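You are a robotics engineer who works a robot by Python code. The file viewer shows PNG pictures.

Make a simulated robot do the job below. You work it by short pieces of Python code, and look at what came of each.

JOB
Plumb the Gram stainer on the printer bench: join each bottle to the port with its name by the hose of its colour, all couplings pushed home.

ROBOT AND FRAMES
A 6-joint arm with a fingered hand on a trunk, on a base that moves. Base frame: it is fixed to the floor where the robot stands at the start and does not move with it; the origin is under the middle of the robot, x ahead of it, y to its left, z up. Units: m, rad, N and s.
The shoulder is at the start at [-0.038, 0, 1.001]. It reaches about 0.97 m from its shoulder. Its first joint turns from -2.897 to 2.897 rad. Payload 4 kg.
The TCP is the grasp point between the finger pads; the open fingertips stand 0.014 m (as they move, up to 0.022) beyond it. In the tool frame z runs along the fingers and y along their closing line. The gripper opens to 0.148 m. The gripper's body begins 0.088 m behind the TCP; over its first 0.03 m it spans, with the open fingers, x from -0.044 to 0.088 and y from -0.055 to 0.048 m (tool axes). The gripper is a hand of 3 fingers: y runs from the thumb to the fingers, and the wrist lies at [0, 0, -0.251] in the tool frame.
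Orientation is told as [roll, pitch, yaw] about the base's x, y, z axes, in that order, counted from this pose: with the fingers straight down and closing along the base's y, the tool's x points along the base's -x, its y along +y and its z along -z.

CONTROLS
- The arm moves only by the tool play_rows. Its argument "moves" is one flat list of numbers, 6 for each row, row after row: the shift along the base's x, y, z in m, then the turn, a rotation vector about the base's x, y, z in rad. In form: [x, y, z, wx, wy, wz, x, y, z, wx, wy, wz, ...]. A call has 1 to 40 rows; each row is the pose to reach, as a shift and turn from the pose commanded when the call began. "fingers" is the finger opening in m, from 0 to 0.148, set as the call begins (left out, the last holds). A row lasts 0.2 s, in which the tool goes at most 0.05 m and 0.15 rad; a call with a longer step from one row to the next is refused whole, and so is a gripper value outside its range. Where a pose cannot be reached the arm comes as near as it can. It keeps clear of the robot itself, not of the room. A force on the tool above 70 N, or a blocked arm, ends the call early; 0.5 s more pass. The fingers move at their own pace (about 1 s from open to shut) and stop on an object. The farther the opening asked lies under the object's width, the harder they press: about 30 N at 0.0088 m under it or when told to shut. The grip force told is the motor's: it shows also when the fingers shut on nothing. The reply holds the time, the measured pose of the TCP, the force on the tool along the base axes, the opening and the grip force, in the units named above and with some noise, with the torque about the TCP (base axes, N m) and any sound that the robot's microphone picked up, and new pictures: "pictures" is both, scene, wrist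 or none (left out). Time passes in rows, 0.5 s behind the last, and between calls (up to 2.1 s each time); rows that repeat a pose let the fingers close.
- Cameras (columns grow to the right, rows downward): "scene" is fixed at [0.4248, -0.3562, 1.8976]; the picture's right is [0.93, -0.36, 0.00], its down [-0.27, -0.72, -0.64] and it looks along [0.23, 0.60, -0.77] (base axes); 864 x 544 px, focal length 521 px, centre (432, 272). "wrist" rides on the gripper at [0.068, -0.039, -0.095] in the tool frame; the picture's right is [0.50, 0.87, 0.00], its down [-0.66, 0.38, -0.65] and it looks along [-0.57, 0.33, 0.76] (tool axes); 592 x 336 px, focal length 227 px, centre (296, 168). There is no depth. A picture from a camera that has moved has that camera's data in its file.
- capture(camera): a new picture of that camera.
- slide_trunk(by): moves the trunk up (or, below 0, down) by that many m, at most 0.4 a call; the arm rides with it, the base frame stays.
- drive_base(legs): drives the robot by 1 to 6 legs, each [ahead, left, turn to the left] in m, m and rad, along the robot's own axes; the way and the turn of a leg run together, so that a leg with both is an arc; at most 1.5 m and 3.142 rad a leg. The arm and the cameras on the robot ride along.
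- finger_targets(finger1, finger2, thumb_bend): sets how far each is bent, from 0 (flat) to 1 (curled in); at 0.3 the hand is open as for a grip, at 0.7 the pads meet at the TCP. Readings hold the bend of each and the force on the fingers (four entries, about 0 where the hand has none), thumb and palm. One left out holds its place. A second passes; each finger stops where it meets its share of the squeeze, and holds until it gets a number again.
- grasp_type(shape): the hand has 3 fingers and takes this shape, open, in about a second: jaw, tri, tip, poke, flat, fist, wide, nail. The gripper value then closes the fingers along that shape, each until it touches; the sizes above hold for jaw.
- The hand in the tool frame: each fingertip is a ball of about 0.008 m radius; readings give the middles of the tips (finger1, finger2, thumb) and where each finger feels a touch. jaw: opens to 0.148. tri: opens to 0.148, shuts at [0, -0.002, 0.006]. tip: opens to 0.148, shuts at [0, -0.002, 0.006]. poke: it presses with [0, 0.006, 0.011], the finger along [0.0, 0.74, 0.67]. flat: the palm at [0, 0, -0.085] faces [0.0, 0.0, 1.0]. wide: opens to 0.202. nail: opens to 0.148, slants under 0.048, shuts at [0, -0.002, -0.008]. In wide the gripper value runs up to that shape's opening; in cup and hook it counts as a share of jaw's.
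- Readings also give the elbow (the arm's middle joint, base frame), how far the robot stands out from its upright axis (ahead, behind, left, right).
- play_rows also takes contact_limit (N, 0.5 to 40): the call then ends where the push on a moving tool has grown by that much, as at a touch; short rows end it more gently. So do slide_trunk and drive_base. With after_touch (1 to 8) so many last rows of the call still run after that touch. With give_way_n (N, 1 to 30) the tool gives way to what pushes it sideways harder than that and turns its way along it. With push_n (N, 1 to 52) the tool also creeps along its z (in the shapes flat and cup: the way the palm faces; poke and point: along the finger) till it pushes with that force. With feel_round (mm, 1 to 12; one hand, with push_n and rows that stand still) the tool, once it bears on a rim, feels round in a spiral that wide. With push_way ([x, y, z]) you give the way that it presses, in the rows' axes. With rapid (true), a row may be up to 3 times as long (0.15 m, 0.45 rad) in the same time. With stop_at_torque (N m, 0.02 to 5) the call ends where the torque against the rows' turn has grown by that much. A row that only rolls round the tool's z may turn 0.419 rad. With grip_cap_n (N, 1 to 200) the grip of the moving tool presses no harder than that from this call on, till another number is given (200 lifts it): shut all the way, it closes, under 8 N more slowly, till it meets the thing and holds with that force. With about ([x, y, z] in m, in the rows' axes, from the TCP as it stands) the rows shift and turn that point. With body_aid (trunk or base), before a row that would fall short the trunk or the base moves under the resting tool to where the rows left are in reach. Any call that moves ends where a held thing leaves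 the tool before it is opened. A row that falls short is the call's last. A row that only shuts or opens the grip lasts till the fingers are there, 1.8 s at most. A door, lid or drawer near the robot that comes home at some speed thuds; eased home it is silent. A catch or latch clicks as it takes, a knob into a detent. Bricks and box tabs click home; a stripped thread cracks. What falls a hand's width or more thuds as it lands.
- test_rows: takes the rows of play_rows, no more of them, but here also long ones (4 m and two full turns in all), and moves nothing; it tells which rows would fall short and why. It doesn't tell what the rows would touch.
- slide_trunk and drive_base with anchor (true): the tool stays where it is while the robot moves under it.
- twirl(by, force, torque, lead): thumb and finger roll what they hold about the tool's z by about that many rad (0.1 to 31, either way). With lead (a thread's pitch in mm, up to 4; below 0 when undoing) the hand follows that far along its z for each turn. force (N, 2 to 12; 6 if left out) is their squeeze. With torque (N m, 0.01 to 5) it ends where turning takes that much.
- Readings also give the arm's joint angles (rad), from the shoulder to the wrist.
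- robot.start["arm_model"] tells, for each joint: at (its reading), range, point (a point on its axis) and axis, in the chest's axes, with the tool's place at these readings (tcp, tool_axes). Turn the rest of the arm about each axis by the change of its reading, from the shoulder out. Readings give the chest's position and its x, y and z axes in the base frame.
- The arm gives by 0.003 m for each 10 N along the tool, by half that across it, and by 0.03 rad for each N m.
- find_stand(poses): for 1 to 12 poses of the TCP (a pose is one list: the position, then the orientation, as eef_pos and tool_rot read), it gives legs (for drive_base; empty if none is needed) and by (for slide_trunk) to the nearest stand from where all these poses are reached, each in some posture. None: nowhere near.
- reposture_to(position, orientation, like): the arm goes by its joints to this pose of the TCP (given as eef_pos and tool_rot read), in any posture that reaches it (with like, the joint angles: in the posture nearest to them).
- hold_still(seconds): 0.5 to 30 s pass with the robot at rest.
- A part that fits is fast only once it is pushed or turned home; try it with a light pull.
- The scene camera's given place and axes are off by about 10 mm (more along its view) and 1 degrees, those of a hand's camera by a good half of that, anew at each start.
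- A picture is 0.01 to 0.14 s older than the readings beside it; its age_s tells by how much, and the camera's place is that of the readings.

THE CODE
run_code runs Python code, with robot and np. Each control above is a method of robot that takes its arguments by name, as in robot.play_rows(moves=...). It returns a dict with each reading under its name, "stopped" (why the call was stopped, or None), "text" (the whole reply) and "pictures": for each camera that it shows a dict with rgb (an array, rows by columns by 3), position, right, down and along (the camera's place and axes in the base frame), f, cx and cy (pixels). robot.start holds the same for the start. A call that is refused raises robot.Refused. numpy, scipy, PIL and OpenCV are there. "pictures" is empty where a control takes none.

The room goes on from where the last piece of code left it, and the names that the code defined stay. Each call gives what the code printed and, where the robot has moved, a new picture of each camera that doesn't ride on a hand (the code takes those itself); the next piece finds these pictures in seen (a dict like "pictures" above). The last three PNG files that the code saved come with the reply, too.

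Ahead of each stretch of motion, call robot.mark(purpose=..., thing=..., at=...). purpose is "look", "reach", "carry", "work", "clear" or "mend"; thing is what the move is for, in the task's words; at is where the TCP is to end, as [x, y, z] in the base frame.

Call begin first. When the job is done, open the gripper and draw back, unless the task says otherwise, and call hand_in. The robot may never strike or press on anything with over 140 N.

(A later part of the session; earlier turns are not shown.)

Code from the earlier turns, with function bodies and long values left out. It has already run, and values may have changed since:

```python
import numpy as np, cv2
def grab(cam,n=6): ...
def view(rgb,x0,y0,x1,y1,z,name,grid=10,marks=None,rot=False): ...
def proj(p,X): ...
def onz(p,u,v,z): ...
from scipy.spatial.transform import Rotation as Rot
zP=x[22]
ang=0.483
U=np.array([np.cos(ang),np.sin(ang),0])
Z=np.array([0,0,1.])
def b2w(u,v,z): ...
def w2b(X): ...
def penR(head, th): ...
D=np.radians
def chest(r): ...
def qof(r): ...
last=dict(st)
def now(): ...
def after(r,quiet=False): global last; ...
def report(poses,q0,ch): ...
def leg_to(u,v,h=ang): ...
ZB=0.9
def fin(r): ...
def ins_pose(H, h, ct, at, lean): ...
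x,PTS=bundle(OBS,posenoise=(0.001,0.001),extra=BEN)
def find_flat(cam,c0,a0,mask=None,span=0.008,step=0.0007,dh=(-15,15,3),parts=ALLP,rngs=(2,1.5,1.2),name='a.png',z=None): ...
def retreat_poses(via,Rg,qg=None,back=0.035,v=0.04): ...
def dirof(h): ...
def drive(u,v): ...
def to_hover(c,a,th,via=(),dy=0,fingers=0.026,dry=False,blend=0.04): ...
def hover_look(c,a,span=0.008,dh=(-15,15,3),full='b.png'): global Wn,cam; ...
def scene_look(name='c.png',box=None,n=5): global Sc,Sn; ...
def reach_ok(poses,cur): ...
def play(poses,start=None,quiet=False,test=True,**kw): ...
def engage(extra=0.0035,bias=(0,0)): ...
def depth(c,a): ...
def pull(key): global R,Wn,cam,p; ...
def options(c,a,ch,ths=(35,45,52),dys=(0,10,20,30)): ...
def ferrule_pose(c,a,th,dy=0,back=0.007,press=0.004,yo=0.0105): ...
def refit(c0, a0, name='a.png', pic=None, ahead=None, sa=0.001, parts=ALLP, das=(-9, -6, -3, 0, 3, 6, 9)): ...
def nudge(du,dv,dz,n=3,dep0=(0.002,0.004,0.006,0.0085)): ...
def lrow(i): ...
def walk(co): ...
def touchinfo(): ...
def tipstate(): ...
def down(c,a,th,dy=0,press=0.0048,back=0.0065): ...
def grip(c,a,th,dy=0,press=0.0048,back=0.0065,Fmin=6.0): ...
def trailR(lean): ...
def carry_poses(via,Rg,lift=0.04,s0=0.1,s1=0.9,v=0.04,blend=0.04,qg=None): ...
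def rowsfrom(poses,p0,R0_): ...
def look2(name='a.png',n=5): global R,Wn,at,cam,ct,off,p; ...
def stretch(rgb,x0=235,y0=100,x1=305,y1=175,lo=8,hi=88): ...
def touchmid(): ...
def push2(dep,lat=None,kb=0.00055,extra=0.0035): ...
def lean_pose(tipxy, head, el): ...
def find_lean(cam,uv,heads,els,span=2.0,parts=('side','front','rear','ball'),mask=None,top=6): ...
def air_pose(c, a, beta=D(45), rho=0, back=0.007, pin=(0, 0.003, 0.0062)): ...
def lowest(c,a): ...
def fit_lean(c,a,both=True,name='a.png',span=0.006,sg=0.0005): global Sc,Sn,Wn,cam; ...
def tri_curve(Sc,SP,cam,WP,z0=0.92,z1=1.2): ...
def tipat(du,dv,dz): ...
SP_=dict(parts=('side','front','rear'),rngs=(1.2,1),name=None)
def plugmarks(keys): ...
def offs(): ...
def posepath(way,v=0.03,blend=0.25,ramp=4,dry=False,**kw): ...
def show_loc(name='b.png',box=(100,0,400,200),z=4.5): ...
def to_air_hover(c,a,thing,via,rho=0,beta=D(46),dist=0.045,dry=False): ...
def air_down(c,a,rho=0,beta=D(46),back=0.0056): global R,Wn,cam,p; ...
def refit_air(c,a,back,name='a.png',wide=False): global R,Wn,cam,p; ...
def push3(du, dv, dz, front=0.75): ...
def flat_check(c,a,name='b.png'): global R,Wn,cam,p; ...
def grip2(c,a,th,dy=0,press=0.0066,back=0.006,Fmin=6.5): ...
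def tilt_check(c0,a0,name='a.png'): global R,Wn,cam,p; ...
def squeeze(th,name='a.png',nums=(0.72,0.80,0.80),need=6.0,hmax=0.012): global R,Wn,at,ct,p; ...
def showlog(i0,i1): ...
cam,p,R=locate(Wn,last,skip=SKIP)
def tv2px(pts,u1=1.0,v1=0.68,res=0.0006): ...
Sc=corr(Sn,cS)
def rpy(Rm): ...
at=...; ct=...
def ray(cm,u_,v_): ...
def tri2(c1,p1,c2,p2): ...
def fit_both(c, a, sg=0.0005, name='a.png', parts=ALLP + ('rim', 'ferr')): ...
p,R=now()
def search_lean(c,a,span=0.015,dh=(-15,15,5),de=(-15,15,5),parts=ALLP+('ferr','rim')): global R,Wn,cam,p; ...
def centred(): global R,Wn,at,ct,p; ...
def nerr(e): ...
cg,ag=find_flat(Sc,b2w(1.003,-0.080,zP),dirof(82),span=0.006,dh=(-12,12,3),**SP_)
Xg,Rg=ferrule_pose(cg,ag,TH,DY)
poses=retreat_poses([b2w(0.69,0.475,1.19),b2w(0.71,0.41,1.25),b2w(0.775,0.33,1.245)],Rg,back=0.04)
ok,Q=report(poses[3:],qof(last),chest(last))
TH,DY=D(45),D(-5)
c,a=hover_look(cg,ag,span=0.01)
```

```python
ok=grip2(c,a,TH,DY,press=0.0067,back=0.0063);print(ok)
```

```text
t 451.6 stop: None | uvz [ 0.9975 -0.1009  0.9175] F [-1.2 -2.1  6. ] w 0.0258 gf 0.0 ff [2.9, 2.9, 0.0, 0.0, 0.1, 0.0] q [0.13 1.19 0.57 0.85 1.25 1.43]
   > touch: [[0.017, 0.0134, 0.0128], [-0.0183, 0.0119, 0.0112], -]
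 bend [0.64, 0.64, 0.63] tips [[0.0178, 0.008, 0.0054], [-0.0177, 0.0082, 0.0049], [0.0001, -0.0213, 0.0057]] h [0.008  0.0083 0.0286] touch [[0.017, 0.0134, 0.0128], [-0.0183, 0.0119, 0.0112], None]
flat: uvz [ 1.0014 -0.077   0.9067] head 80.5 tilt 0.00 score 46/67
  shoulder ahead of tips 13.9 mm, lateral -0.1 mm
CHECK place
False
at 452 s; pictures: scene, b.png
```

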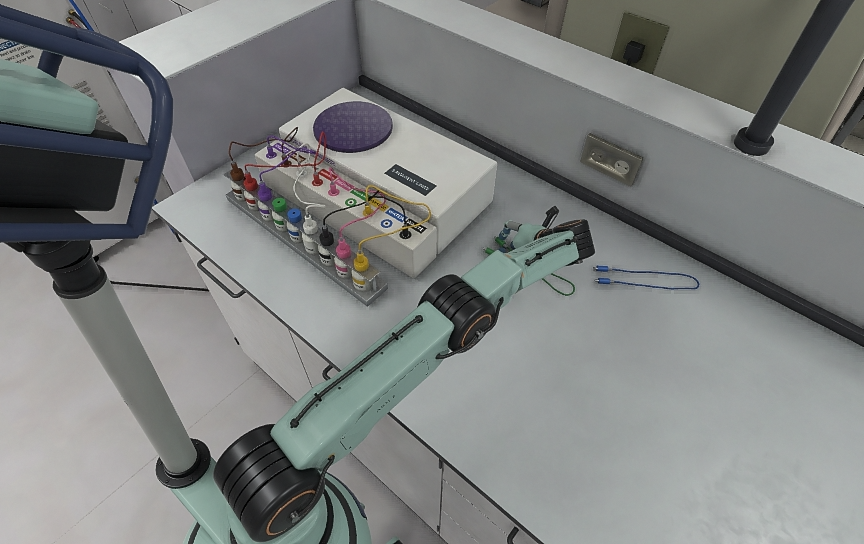

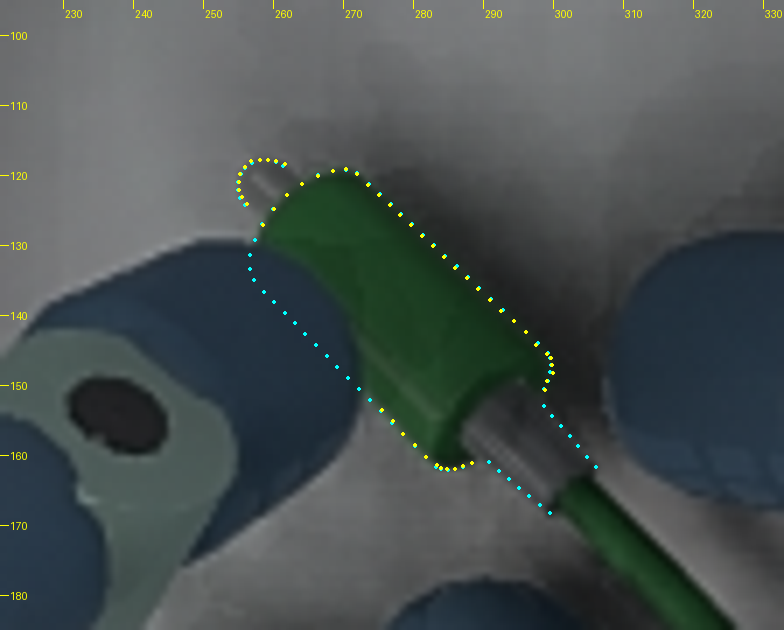

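```python
r=after(robot.play_rows(moves=np.r_[0.0009*a-0.0009*Z,0,0,0].tolist()));fin(r)
squeeze(TH);offs()
```

```text
t 452.3 stop: None | uvz [ 0.9977 -0.1013  0.9174] F [-1.  -2.5 10.1] w 0.0251 gf 0.1 ff [5.8, 3.8, 0.1, 0.0, 0.0, 0.1] q [0.13 1.19 0.56 0.85 1.25 1.43]
   > touch: [[0.0154, 0.0128, 0.0138], [-0.0175, 0.0122, 0.0135], -]
 bend [0.64, 0.64, 0.63] tips [[0.0171, 0.0086, 0.0045], [-0.0177, 0.0083, 0.0058], [0.0001, -0.0213, 0.0057]] h [0.0081 0.0075 0.0284] touch [[0.0154, 0.0128, 0.0138], [-0.0175, 0.0122, 0.0135], None]
t 453.2 stop: None | uvz [ 0.9959 -0.0997  0.9159] F [-0.2 -2.8  7.6] w 0.0114 gf 3.5 ff [3.3, 3.2, 0.0, 0.0, 0.0, 0.1] q [0.13 1.19 0.57 0.85 1.25 1.42]
   > touch: [[0.0075, 0.0062, 0.0187], [-0.0087, 0.0061, 0.0183], -]
 bend [0.68, 0.67, 0.63] tips [[0.0094, 0.003, 0.0077], [-0.0107, 0.0029, 0.0074], [0.0003, -0.0206, 0.0059]] h [0.0084 0.0087 0.0264] touch [[0.0075, 0.0062, 0.0187], [-0.0087, 0.0061, 0.0183], None]
t 454.2 stop: None | uvz [ 0.9965 -0.0979  0.914 ] F [-0.3  0.5  1.2] w 0.0094 gf 3.9 ff [4.3, 4.0, 0.0, 0.0, 0.0, 0.1] q [0.13 1.19 0.57 0.85 1.25 1.42]
   > touch: [[0.0031, 0.0031, 0.0084], [-0.0043, 0.0017, 0.0078], -]
 bend [0.7, 0.7, 0.63] tips [[0.0096, 0.0022, 0.006], [-0.0087, 0.0002, 0.006], [0.0003, -0.0206, 0.0059]] h [0.0082 0.0097 0.0245] touch [[0.0031, 0.0031, 0.0084], [-0.0043, 0.0017, 0.0078], None]
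t 455.2 stop: None | uvz [ 0.9965 -0.0981  0.9137] F [-0.3  0.4 -0.8] w 0.0084 gf 6.4 ff [6.8, 6.9, 0.0, 0.0, 0.1, 0.0] q [0.13 1.19 0.57 0.85 1.25 1.42]
   > touch: [[0.0028, 0.0011, 0.0056], [-0.0026, 0.0011, 0.0056], -]
 bend [0.71, 0.71, 0.63] tips [[0.008, 0.0002, 0.0051], [-0.0092, 0.0001, 0.0051], [0.0003, -0.0206, 0.0059]] h [0.01   0.0101 0.0241] touch [[0.0028, 0.0011, 0.0056], [-0.0026, 0.0011, 0.0056], None]
in hand c [-0.0014 -0.0132  0.0211] a [-0.0278 -0.702   0.7116] angle 44.6 rear ahead of tips 0.0083 axis off [-0.0002  0.0013  0.0012] edges 36.7 end [-0.002  -0.0286  0.0368]
  touch offset e 1.0 s -0.3 ff [6.8, 6.9]
at 455 s; pictures: scene, a.png
```

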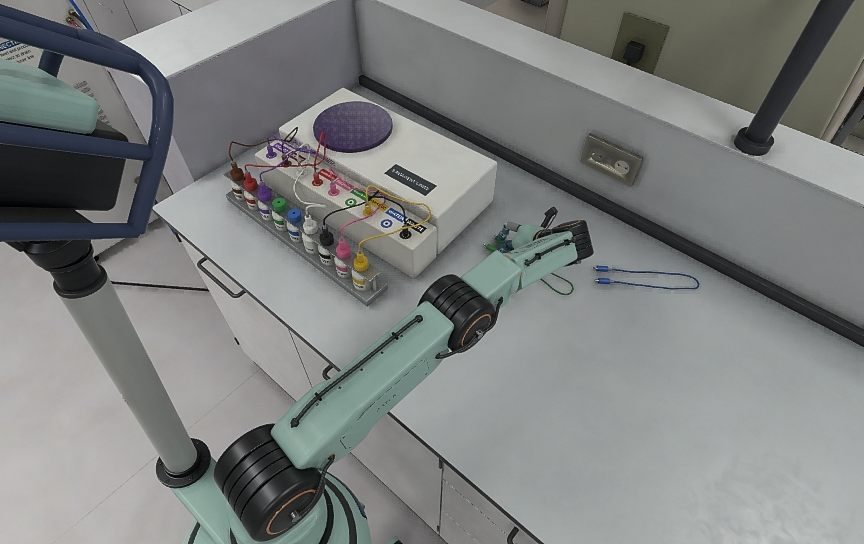

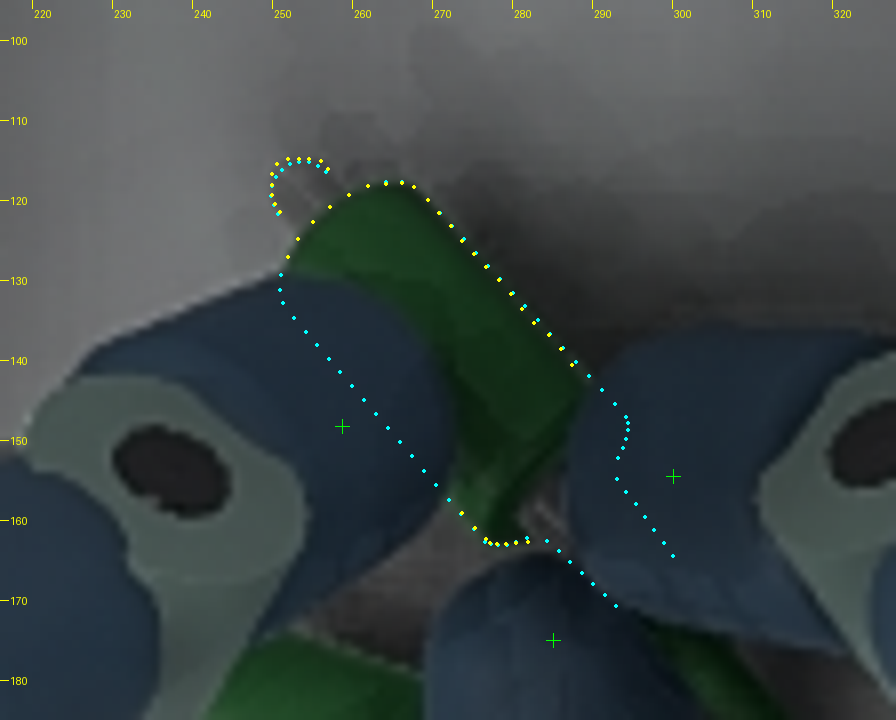

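```python
H=PTS['Cgreen'];Rt=trailR(181)
via=[b2w(0.965,-0.125,1.10),b2w(0.915,-0.15,1.30),b2w(0.82,-0.195,1.39),b2w(0.61,-0.255,1.39)]
poses,cur=carry_poses(via,Rt,lift=0.04,s0=0.08,s1=0.85,v=0.034,blend=0.06);ok,Q=report(poses[1:],qof(last),chest(last));print(ok,reach_ok(poses,cur),leg_to(0.18,0.15))
if ok:
    robot.mark(purpose='carry',thing='green coupling to the cap of the green bottle',at=(H+0.06*Z).tolist())
    r=play(poses,start=cur);fin(r);offs()
    if not r['stopped'] and min(r['finger forces'][:2])>4:
        r=drive(0.18,0.15);fin(r);offs();print(w2b(np.r_[r['robot x, y, heading'][:2],0]))
    Wn=grab('wrist',4);p,R=now();ct,at=refit(ct,at,name='a.png');view(Wn['rgb'],0,0,592,336,1.6,'b.png',grid=40)
```

```text
rows 28 err 0.0000 margin [2.34 0.88 0.55 2.02 0.73 1.54] min|j6| 1.08 maxstep 0.12 clear 0.037 (part 8,row 0) qend [ 0.52 -0.59  1.85  0.47  1.08 -0.54]
True True [-0.08988991585065077, 0.33763463240434144, 0.0]
t 461.4 stop: None | uvz [ 0.6125 -0.2564  1.3892] F [-0.  -0.4 -0.5] w 0.0084 gf 6.4 ff [6.6, 6.3, 0.1, 0.1, 0.2, 0.1] q [ 0.53 -0.58  1.85  0.48  1.09 -0.55]
   > touch: [[0.0026, -0.0002, 0.0054], [-0.0029, 0.0016, 0.0064], -]
 bend [0.71, 0.71, 0.63] tips [[0.008, 0.0002, 0.0051], [-0.0071, -0.0003, 0.0052], [0.0003, -0.0206, 0.0059]] h [0.4859 0.4851 0.4705] touch [[0.0026, -0.0002, 0.0054], [-0.0029, 0.0016, 0.0064], None]
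  touch offset e 1.1 s 0.0 ff [6.6, 6.3]
t 466.7 stop: None | uvz [0.5187 0.0778 1.3891] F [-0.3 -0.8 -0.2] w 0.0083 gf 6.5 ff [6.5, 6.3, 0.0, 0.1, 0.1, 0.0] q [ 0.53 -0.58  1.85  0.48  1.09 -0.55]
   > touch: [[0.0028, 0.0008, 0.0058], [-0.0027, 0.001, 0.0056], -]
 bend [0.71, 0.71, 0.63] tips [[0.008, 0.0002, 0.0051], [-0.0071, -0.0003, 0.0052], [0.0003, -0.0206, 0.0059]] h [0.4858 0.485  0.4705] touch [[0.0028, 0.0008, 0.0058], [-0.0027, 0.001, 0.0056], None]
  touch offset e 1.1 s -0.3 ff [6.5, 6.3]
[0.1806 0.1444 0.    ]
in hand c [-0.0006 -0.0146  0.0193] a [ 0.0139 -0.7877  0.6159] angle 52.0 rear ahead of tips 0.0077 pivot moved [-0.1  0.3  0.1] score 33.0
at 471 s; pictures: scene, a.png, b.png
```

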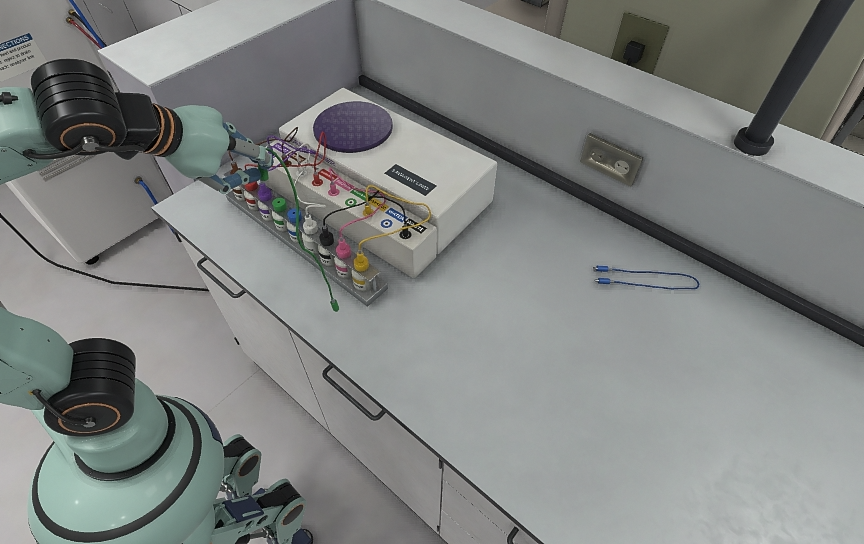

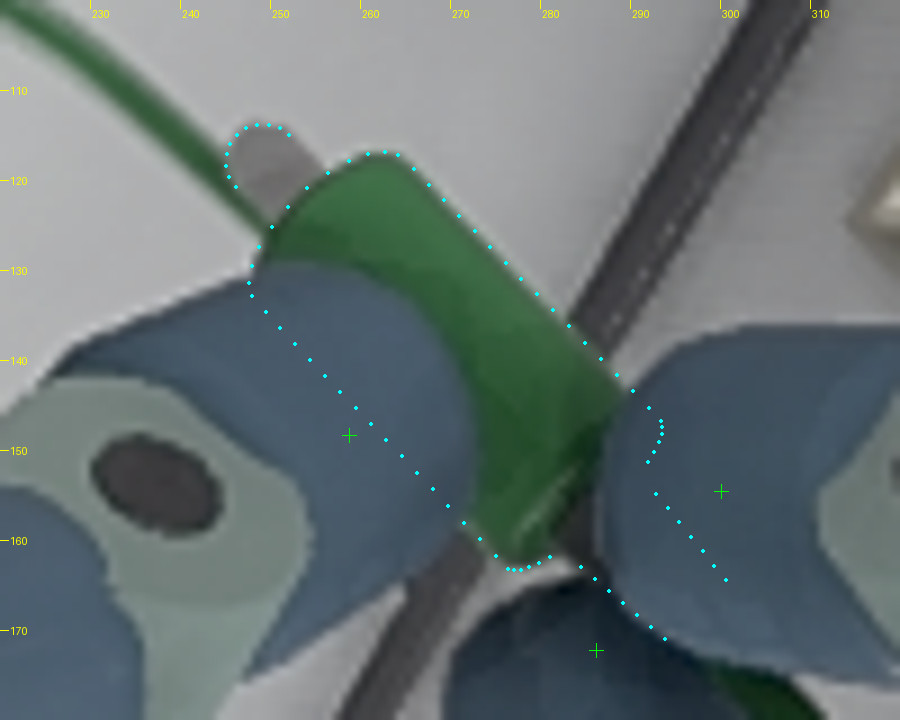

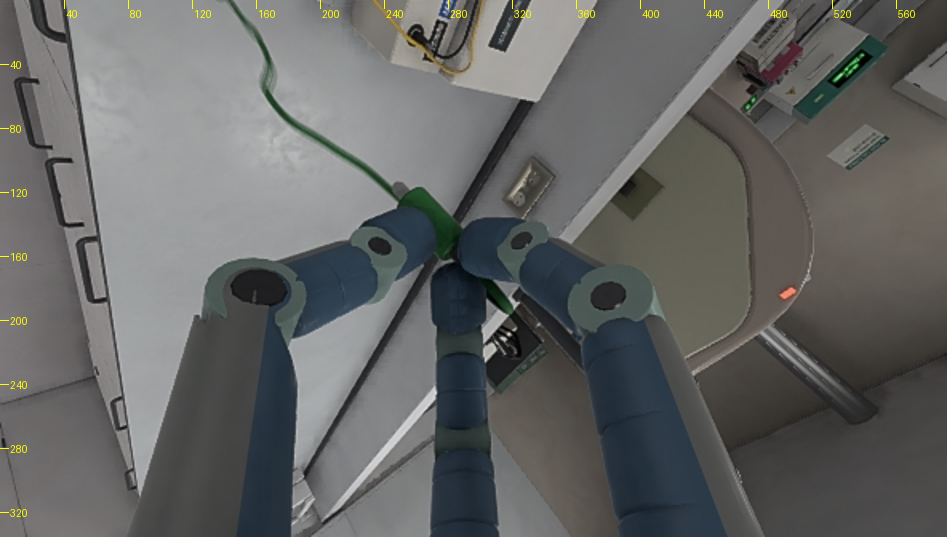

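```python
scene_look(None);print('free end',w2b(onz(Sc,335,305,0.995)))
best=None
for lean in (176,182,188):
    Xi,Ri=ins_pose(H,0.018,ct,at,D(lean));Rt=trailR(lean)
    way=[(b2w(0.515,0.105,1.315),Rt),(b2w(0.515,0.18,1.235),Rt),(b2w(0.525,0.275,1.16),Rt),(b2w(0.595,0.35,1.125),Rt),(Xi+0.035*Z,Ri),(Xi,Ri)]
    print(lean,posepath(way,v=0.03,dry=True))
```

```text
free end [0.565  0.0411 0.995 ]
rows 21 err 0.0000 margin [2.09 0.72 0.07 1.12 0.96 0.83] min|j6| 0.52 maxstep 0.35 clear 0.056 (part 10,row 20) qend [-0.64  0.2   2.14 -1.74  0.61  2.17]
176 True
rows 21 err 0.0000 margin [2.15 0.72 0.04 0.97 0.96 0.78] min|j6| 0.42 maxstep 0.42 clear 0.056 (part 10,row 20) qend [-0.59  0.17  2.18 -1.89  0.51  2.23]
182 True
rows 21 err 0.0000 margin [2.21 0.73 0.03 0.77 0.95 0.68] min|j6| 0.32 maxstep 0.52 clear 0.056 (part 10,row 20) qend [-0.54  0.15  2.21 -2.09  0.42  2.32]
188 True
at 471 s; pictures: scene
```

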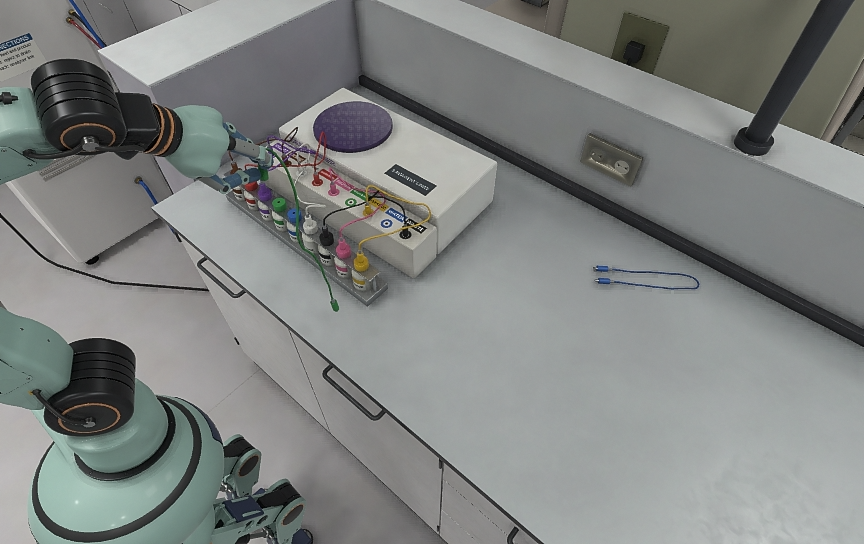

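```python
lean=176;Xi,Ri=ins_pose(H,0.018,ct,at,D(lean))
def tiltR(Rm,deg): return Rm@Rot.from_rotvec([D(deg),0,0]).as_matrix()
Rs_=tiltR(Ri,-1);sg=-1 if Rs_[2,2]<Ri[2,2] else 1
Rm1=tiltR(trailR(174),sg*16);Rm2=tiltR(trailR(172),sg*16);Rm3=tiltR(trailR(174),sg*8)
print(np.degrees(np.arccos(-Rm1[2,2])))
way=[(b2w(0.517,0.105,1.315),Rm1),(b2w(0.517,0.18,1.235),Rm2),(b2w(0.53,0.275,1.16),Rm2),(b2w(0.60,0.35,1.125),Rm3),(Xi+0.035*Z,Ri),(Xi,Ri)]
print(posepath(way,v=0.03,dry=True))
```

```text
35.98774825582516
rows 21 err 0.0000 margin [2.15 0.87 0.29 1.12 0.94 0.83] min|j6| 0.60 maxstep 0.19 clear 0.056 (part 10,row 20) qend [-0.64  0.2   2.14 -1.74  0.61  2.17]
True
at 471 s; pictures: scene
```

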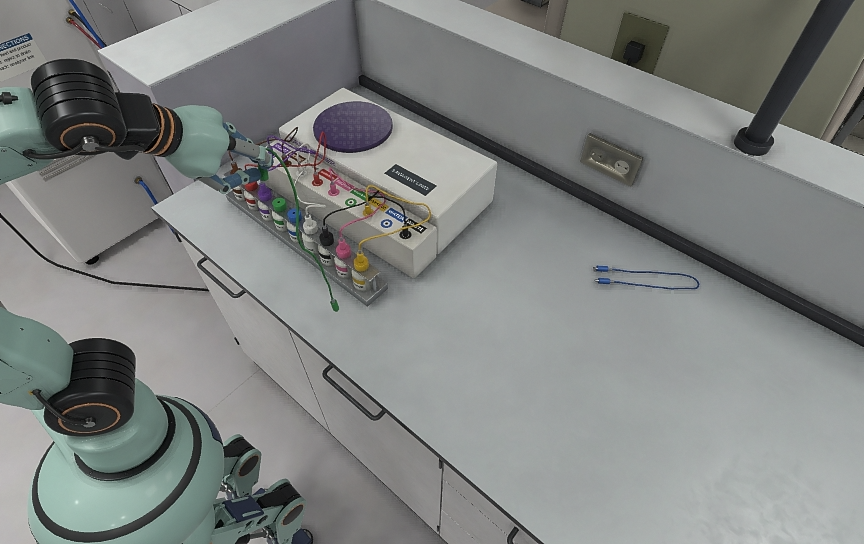

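```python
r=posepath(way,v=0.03);fin(r);offs()
look2();view(Wn['rgb'],0,0,592,336,1.6,'b.png',grid=40)
```

```text
rows 21 err 0.0000 margin [2.15 0.87 0.29 1.12 0.94 0.83] min|j6| 0.60 maxstep 0.19 clear 0.056 (part 10,row 20) qend [-0.64  0.2   2.14 -1.74  0.61  2.17]
t 475.7 stop: None | uvz [0.679  0.3641 1.0639] F [1.2 0.6 0.4] w 0.0083 gf 5.7 ff [6.0, 5.7, 0.1, 0.1, 0.0, 0.0] q [-0.64  0.2   2.13 -1.74  0.61  2.18]
   > touch: [[0.0036, 0.0008, 0.0071], [-0.0036, 0.0009, 0.0054], -]
 bend [0.71, 0.71, 0.63] tips [[0.008, 0.0002, 0.0051], [-0.0084, -0.0004, 0.0044], [0.0003, -0.0206, 0.0059]] h [0.1608 0.1609 0.144 ] touch [[0.0036, 0.0008, 0.0071], [-0.0036, 0.0009, 0.0054], None]
  touch offset e 1.7 s 0.4 ff [6.0, 5.7]
locate: shift [ 0.7 -0.  -0.5] rot [ 0.4 -0.2 -0.7] edges 92 med err 0.27
in hand c [-0.001  -0.0142  0.0198] a [ 0.0149 -0.7831  0.6217] angle 51.6 rear ahead of tips 0.0079 pivot moved [-0.4  0.2  0.4] score 33.6
end-H [ 2.58 -1.96 16.63] axis [ 0.007  0.002 -1.   ]
at 476 s; pictures: scene, a.png, b.png
```

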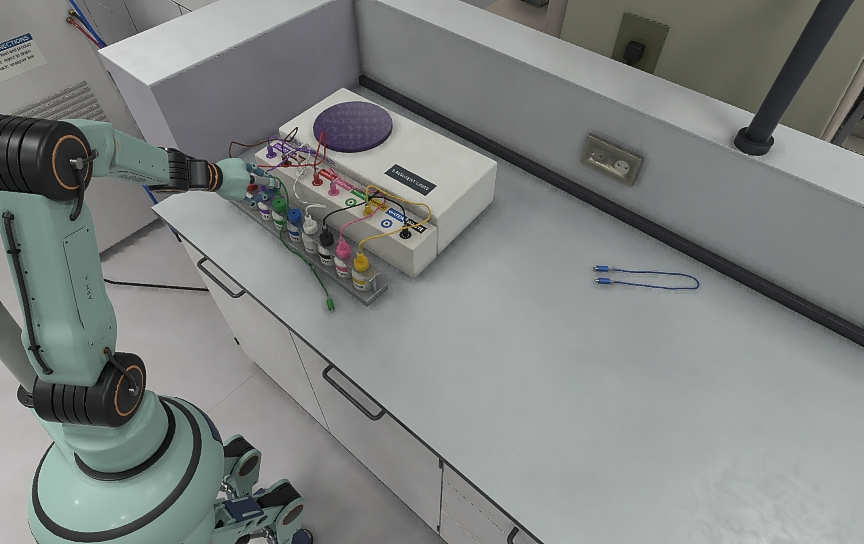

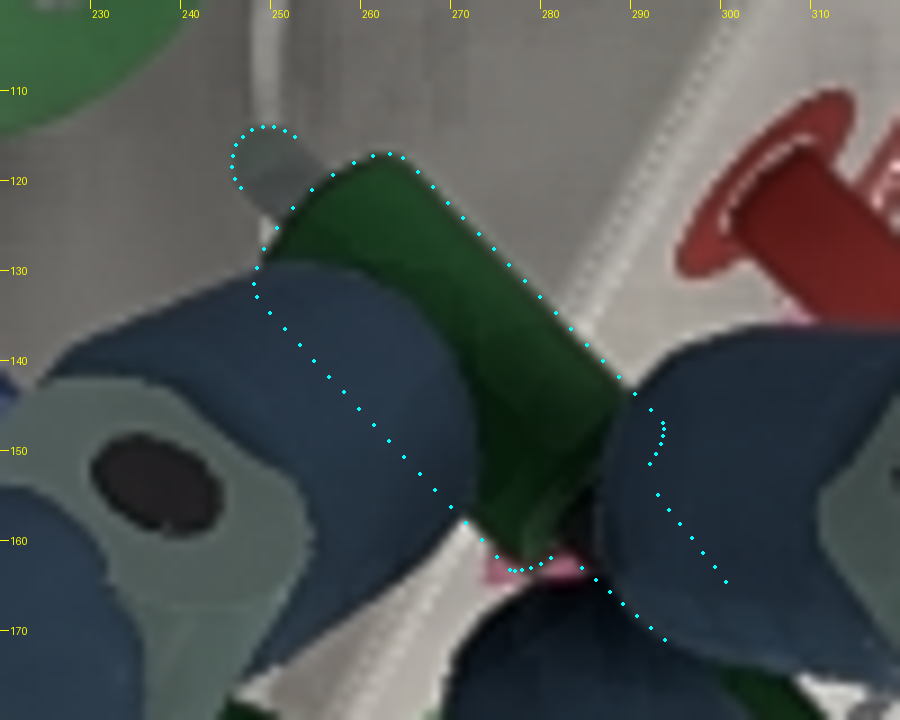

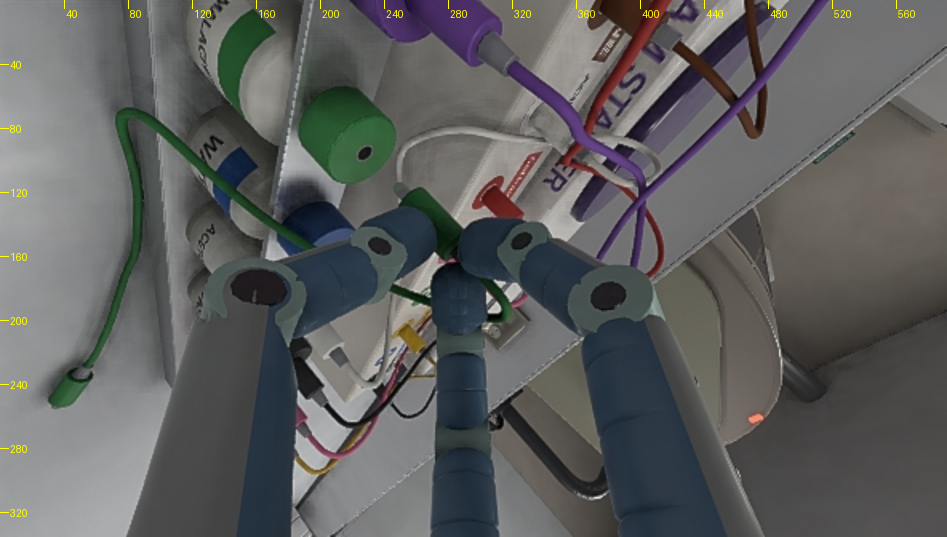

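```python
show_loc('b.png',box=(170,30,330,150),z=6.5);print(proj(cam,H))
```

```text
[228.0556  95.8311]
at 476 s; pictures: b.png
```

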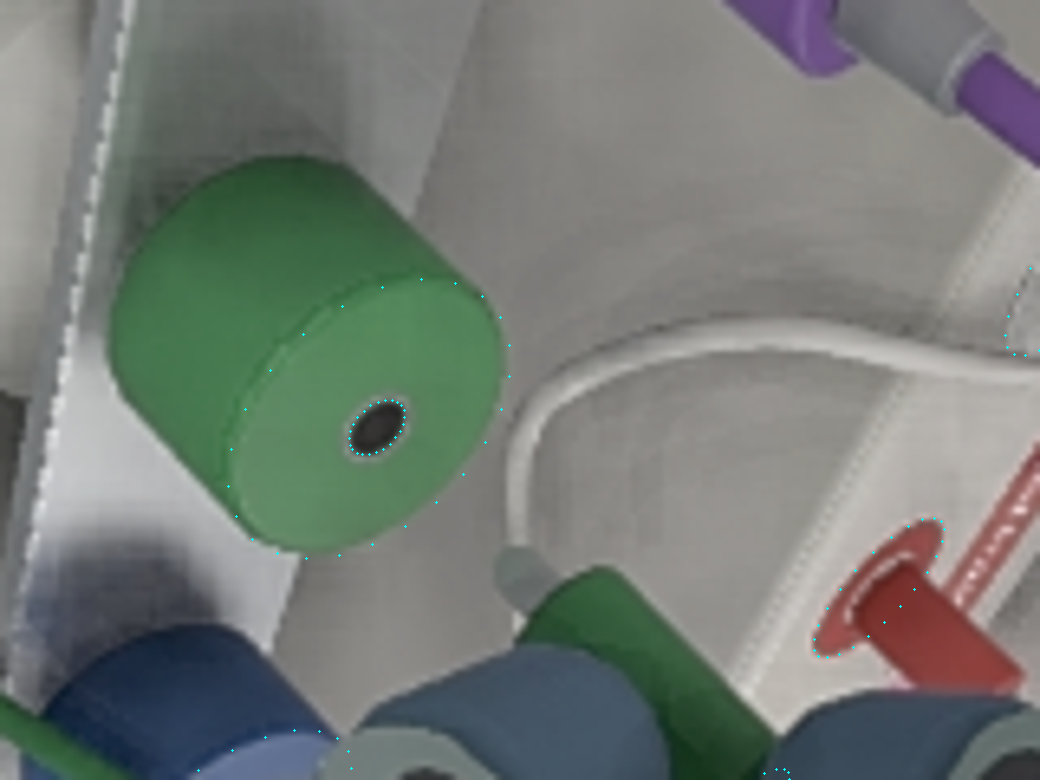

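```python
robot.mark(purpose='work',thing='push the green coupling home in the MALACHITE bottle',at=(p-0.03*Z).tolist())
c,a=engage(); touchinfo(); offs()
```

```text
t 477.3 stop: None | uvz [0.6741 0.3666 1.0447] F [-0.2  0.5  5.2] w 0.0102 gf 7.3 ff [6.7, 6.6, 0.0, 0.1, 0.1, 0.1] q [-0.64  0.24  2.15 -1.8   0.62  2.26]
   > touch: [[0.0031, 0.0032, 0.0071], [-0.0028, 0.0028, 0.0066], -]
 bend [0.7, 0.71, 0.63] tips [[0.0084, 0.0017, 0.0054], [-0.0082, 0.0023, 0.0036], [0.0003, -0.0206, 0.0059]] h [0.1426 0.1445 0.1249] touch [[0.0031, 0.0032, 0.0071], [-0.0028, 0.0028, 0.0066], None]
locate: shift [ 1.7  0.2 -1.8] rot [-1.   0.9 -3. ] edges 100 med err 0.21
in socket: end-H [ 0.13 -0.43 -2.29] axis [ 0.033 -0.059 -0.998] by tips [ 0.077 -0.051 -0.996] tips height 0.0404 score 24.8
  tips [-3.3  2.2 40.4] touch [-0.8  2.1 39.7] F [-0.2  0.5  5.2] torque about hole [-0.016  0.015  0.007]
  touch offset e 2.4 s 1.0 ff [6.7, 6.6]
at 477 s; pictures: scene, a.png
```

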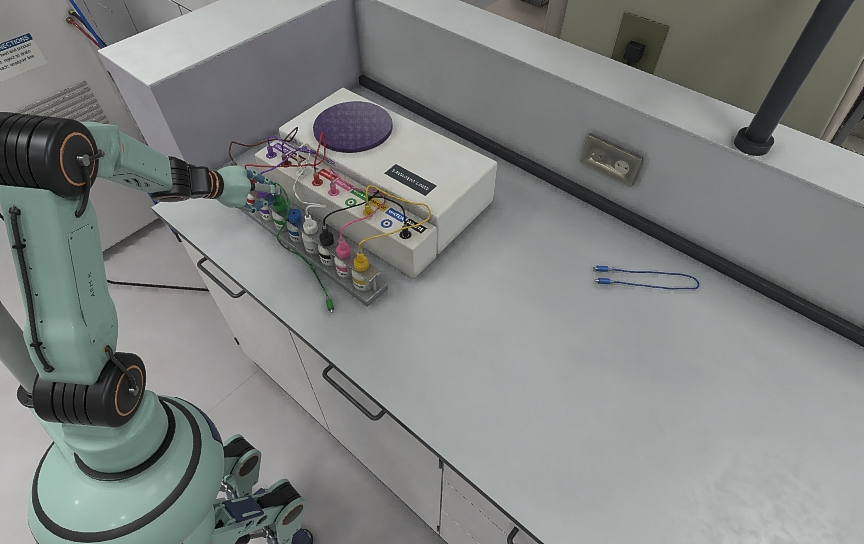

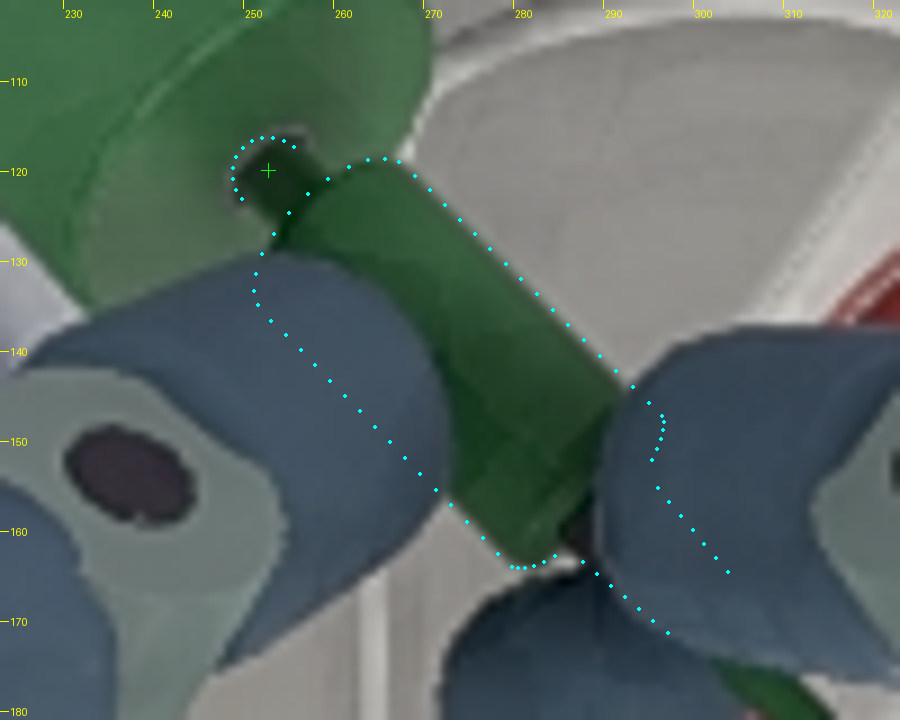

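```python
s,c,a=push3(-3.6,-0.5,-17,front=0.8);offs();print(s)
```

```text
t 478.7 stop: None | uvz [0.6703 0.3677 1.0312] F [-0.8 -0.5 15. ] w 0.0149 gf 10.2 ff [9.9, 10.4, 0.0, 0.1, 0.0, 0.1] q [-0.65  0.27  2.17 -1.87  0.65  2.34]
   > touch: [[0.0035, 0.0068, 0.0105], [-0.0053, 0.0051, 0.0101], -]
   > heard: snap
 bend [0.69, 0.7, 0.63] tips [[0.0077, 0.007, 0.0056], [-0.0071, 0.0057, 0.005], [0.0003, -0.0206, 0.0059]] h [0.1332 0.1328 0.1113] touch [[0.0035, 0.0068, 0.0105], [-0.0053, 0.0051, 0.0101], None]
locate: shift [ 2.6 -2.4 -0.6] rot [-0.4 -1.1 -5. ] edges 134 med err 0.24
in socket: end-H [ 0.23 -0.4  -8.93] axis [-0.005 -0.027 -1.   ] by tips [ 0.088 -0.021 -0.996] tips height 0.0311 score 21.9
  tips [-2.9  0.7 31.1] touch [ 0.7 -0.8 27.7] F [-0.8 -0.5 15. ] torque about hole [ 0.009 -0.064  0.006]
  touch offset e 3.3 s 3.8 ff [9.9, 10.4]
True
at 479 s; pictures: scene, a.png
```

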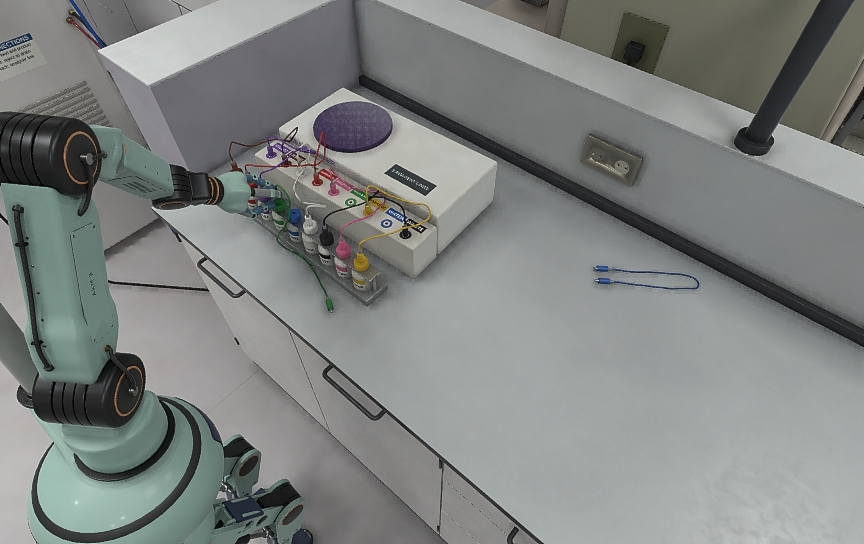

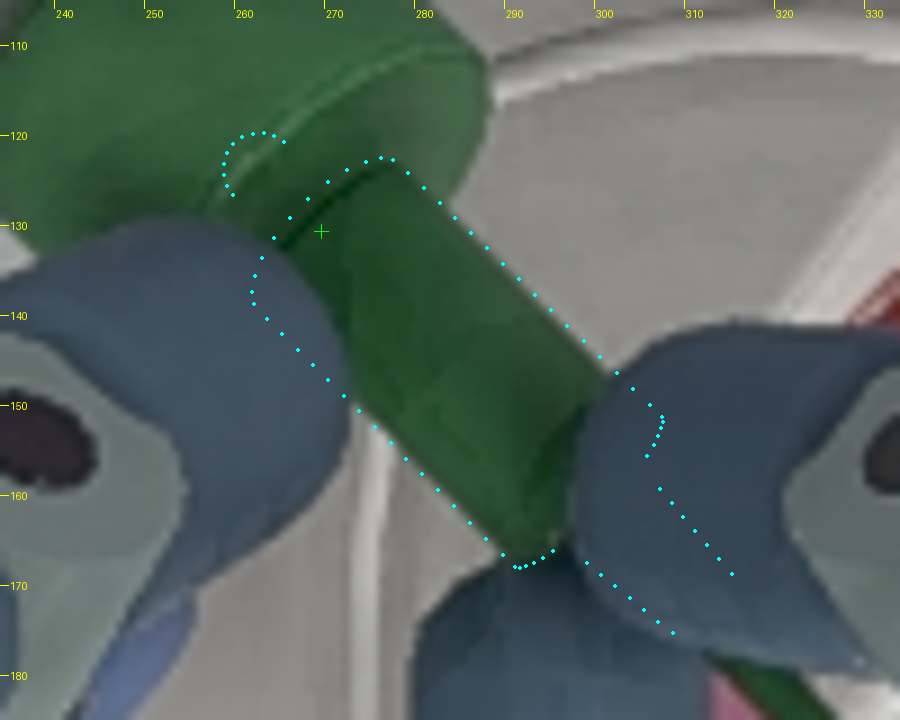

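```python
pull('Cgreen');offs()
scene_look('c.png',dict(u0=0.48,u1=0.9,v0=-0.03,v1=0.5,res=0.0005),n=8)
c0=onz(Sc,329.5,304,zP);print(w2b(c0))
c,a=find_flat(Sc,c0,dirof(-120),span=0.008,dh=(-25,25,3),name='b.png',**{k:v for k,v in SP_.items() if k!='name'})
options(c,a,chest(last),ths=(45,48),dys=(0,10,20,30))
```

```text
t 480.0 stop: None | uvz [0.6734 0.3668 1.0391] F [-0.7  0.4 -5.3] w 0.0075 gf 6.0 ff [5.3, 7.3, 0.0, 0.1, 0.0, 0.0] q [-0.64  0.25  2.15 -1.81  0.62  2.26]
   > touch: [[0.0019, 0.0017, 0.0084], [-0.0027, 0.0028, 0.0103], -]
 bend [0.71, 0.71, 0.63] tips [[0.0059, -0.0006, 0.0043], [-0.0072, 0.0007, 0.0045], [0.0003, -0.0206, 0.0059]] h [0.1359 0.137  0.1193] touch [[0.0019, 0.0017, 0.0084], [-0.0027, 0.0028, 0.0103], None]
locate: shift [ 2.9 -1.5  0.1] rot [ 0.  -0.1 -5.1] edges 95 med err 0.29
  touch offset e 5.1 s 1.9 ff [5.3, 7.3]
[0.5926 0.107  0.9068]
flat: uvz [0.5908 0.1046 0.9068] head -119.6 tilt 0.00 score 53/56
45 0 (array([-0.23,  0.7 ,  1.62, -0.58,  1.34, -0.47]), array([-0.026,  3.   ])) [-0.019  3.   ]
45 10 (array([-0.27,  0.66,  1.72, -0.69,  1.25, -0.5 ]), array([-0.014,  6.   ])) [-0.015  2.   ]
45 20 (array([-0.3 ,  0.61,  1.83, -0.8 ,  1.16, -0.53]), array([-0.,  2.])) [-0.004  2.   ]
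45 30 (array([-0.33,  0.57,  1.93, -0.93,  1.07, -0.53]), array([0.007, 9.   ])) [0.009 9.   ]
48 0 (array([-0.22,  0.67,  1.65, -0.57,  1.29, -0.48]), array([-0.024,  3.   ])) [-0.02  2.  ]
48 10 (array([-0.26,  0.63,  1.75, -0.67,  1.2 , -0.53]), array([-0.012,  2.   ])) [-0.012  9.   ]
48 20 (array([-0.29,  0.59,  1.84, -0.78,  1.11, -0.55]), array([0., 2.])) [-0.003  9.   ]
48 30 (array([-0.31,  0.54,  1.95, -0.9 ,  1.02, -0.57]), array([0.009, 9.   ])) [0.009 9.   ]
at 480 s; pictures: scene, a.png, c.png, b.png
```

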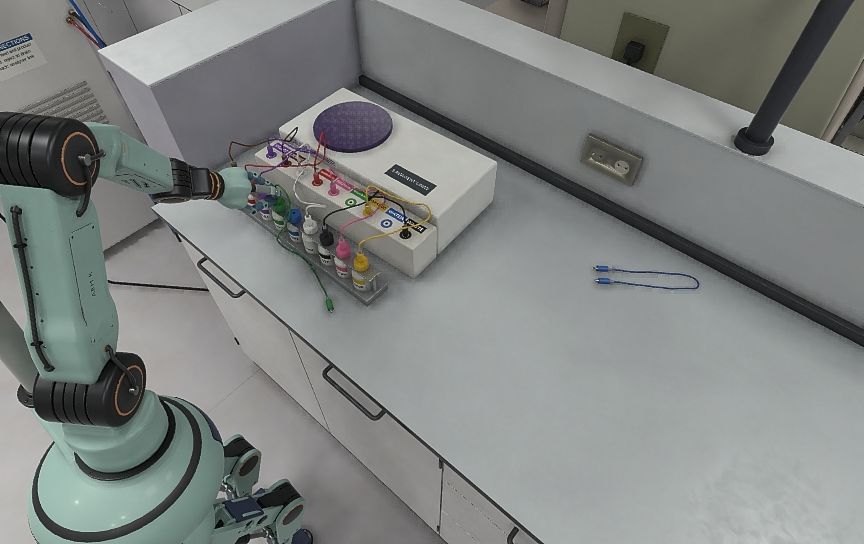

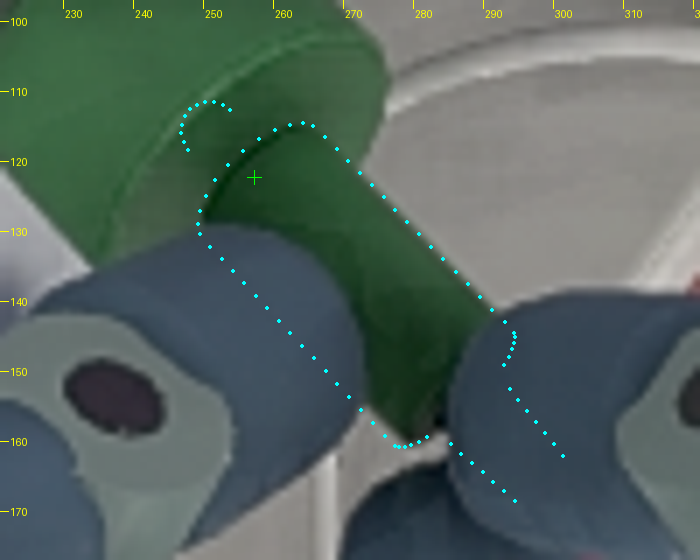

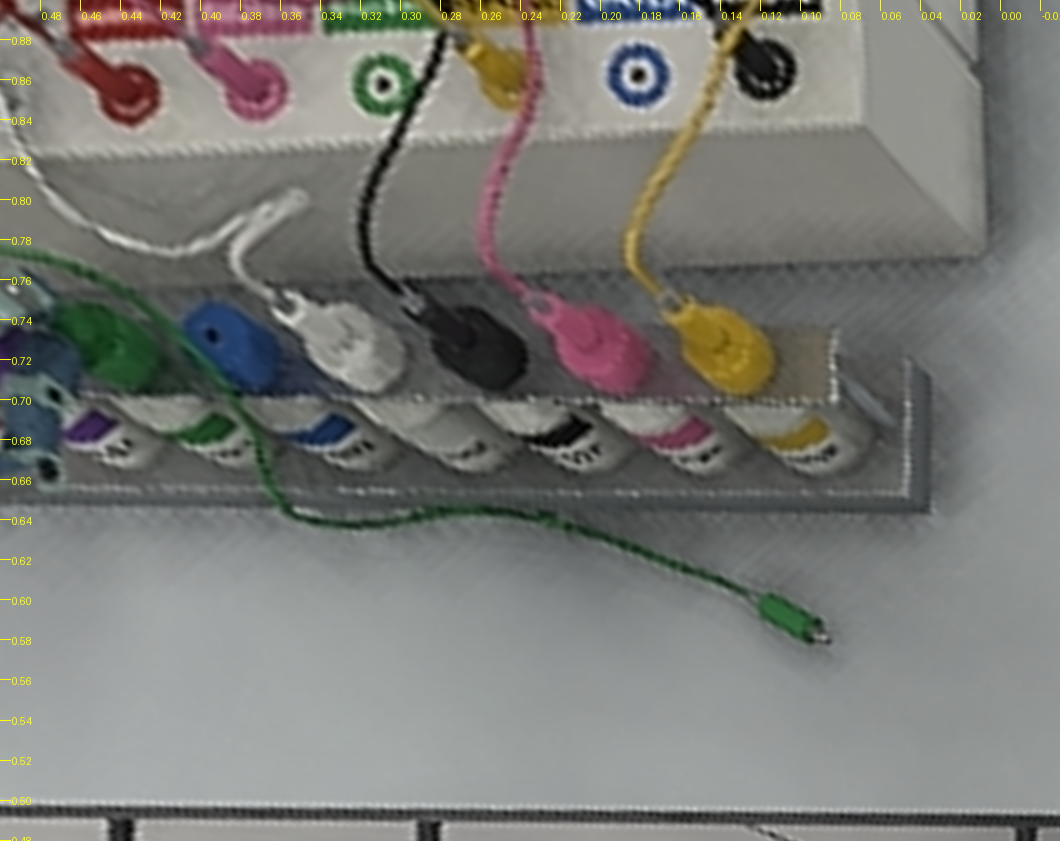

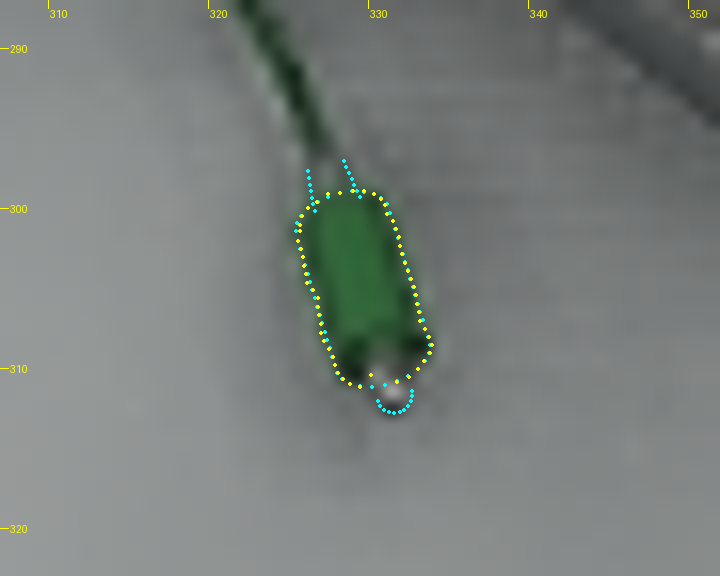

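```python
HH=D(-91);Rg=penR(HH,D(45));TM=np.array([0,0.0105,0.006])
def tips_at(u,v,h,Rm): return b2w(u,v,ZB+h)-Rm@TM
sh_=w2b(c-0.0125*a);print('shoulder',sh_)
Xd=tips_at(sh_[0]+0.003,sh_[1]+0.0135,0.0095,Rg);Xh=Xd-0.04*Rg[:,2]+0.006*Z-0.008*U
poses=retreat_poses([b2w(0.60,0.34,1.11),b2w(0.565,0.235,1.07),Xh+0.045*Z+b2w(-0.012,0.015,0),Xh],Rg,back=0.04);ok,Q=report(poses[3:]+[(Xd,Rg)],qof(last),chest(last));print(ok,reach_ok(poses,(p,R)))
if ok:
    robot.mark(purpose='reach',thing='free coupling of the green hose',at=Xd.tolist())
    r=play(poses,start=(p,R),fingers=0.026);c,a=hover_look(c,a,span=0.01)
```

```text
shoulder [0.597  0.1155 0.9068]
rows 22 err 0.0000 margin [2.13 1.43 0.23 1.2  0.84 0.85] min|j6| 0.66 maxstep 0.17 clear 0.008 (part 9,row 21) qend [-0.33  0.57  1.92 -0.9   1.09 -0.54]
True True
t 485.2 stop: None | uvz [0.5908 0.1562 0.957 ] F [-0.3  0.5 -0.6] w 0.0262 gf 0.1 ff [0.1, 0.0, 0.1, 0.0, 0.1, 0.1] q [-0.4   0.49  1.92 -0.83  1.16 -0.58]
flat: uvz [0.5914 0.1097 0.9066] head -119.1 tilt -0.00 score 60/67
at 485 s; pictures: scene, a.png, b.png
```

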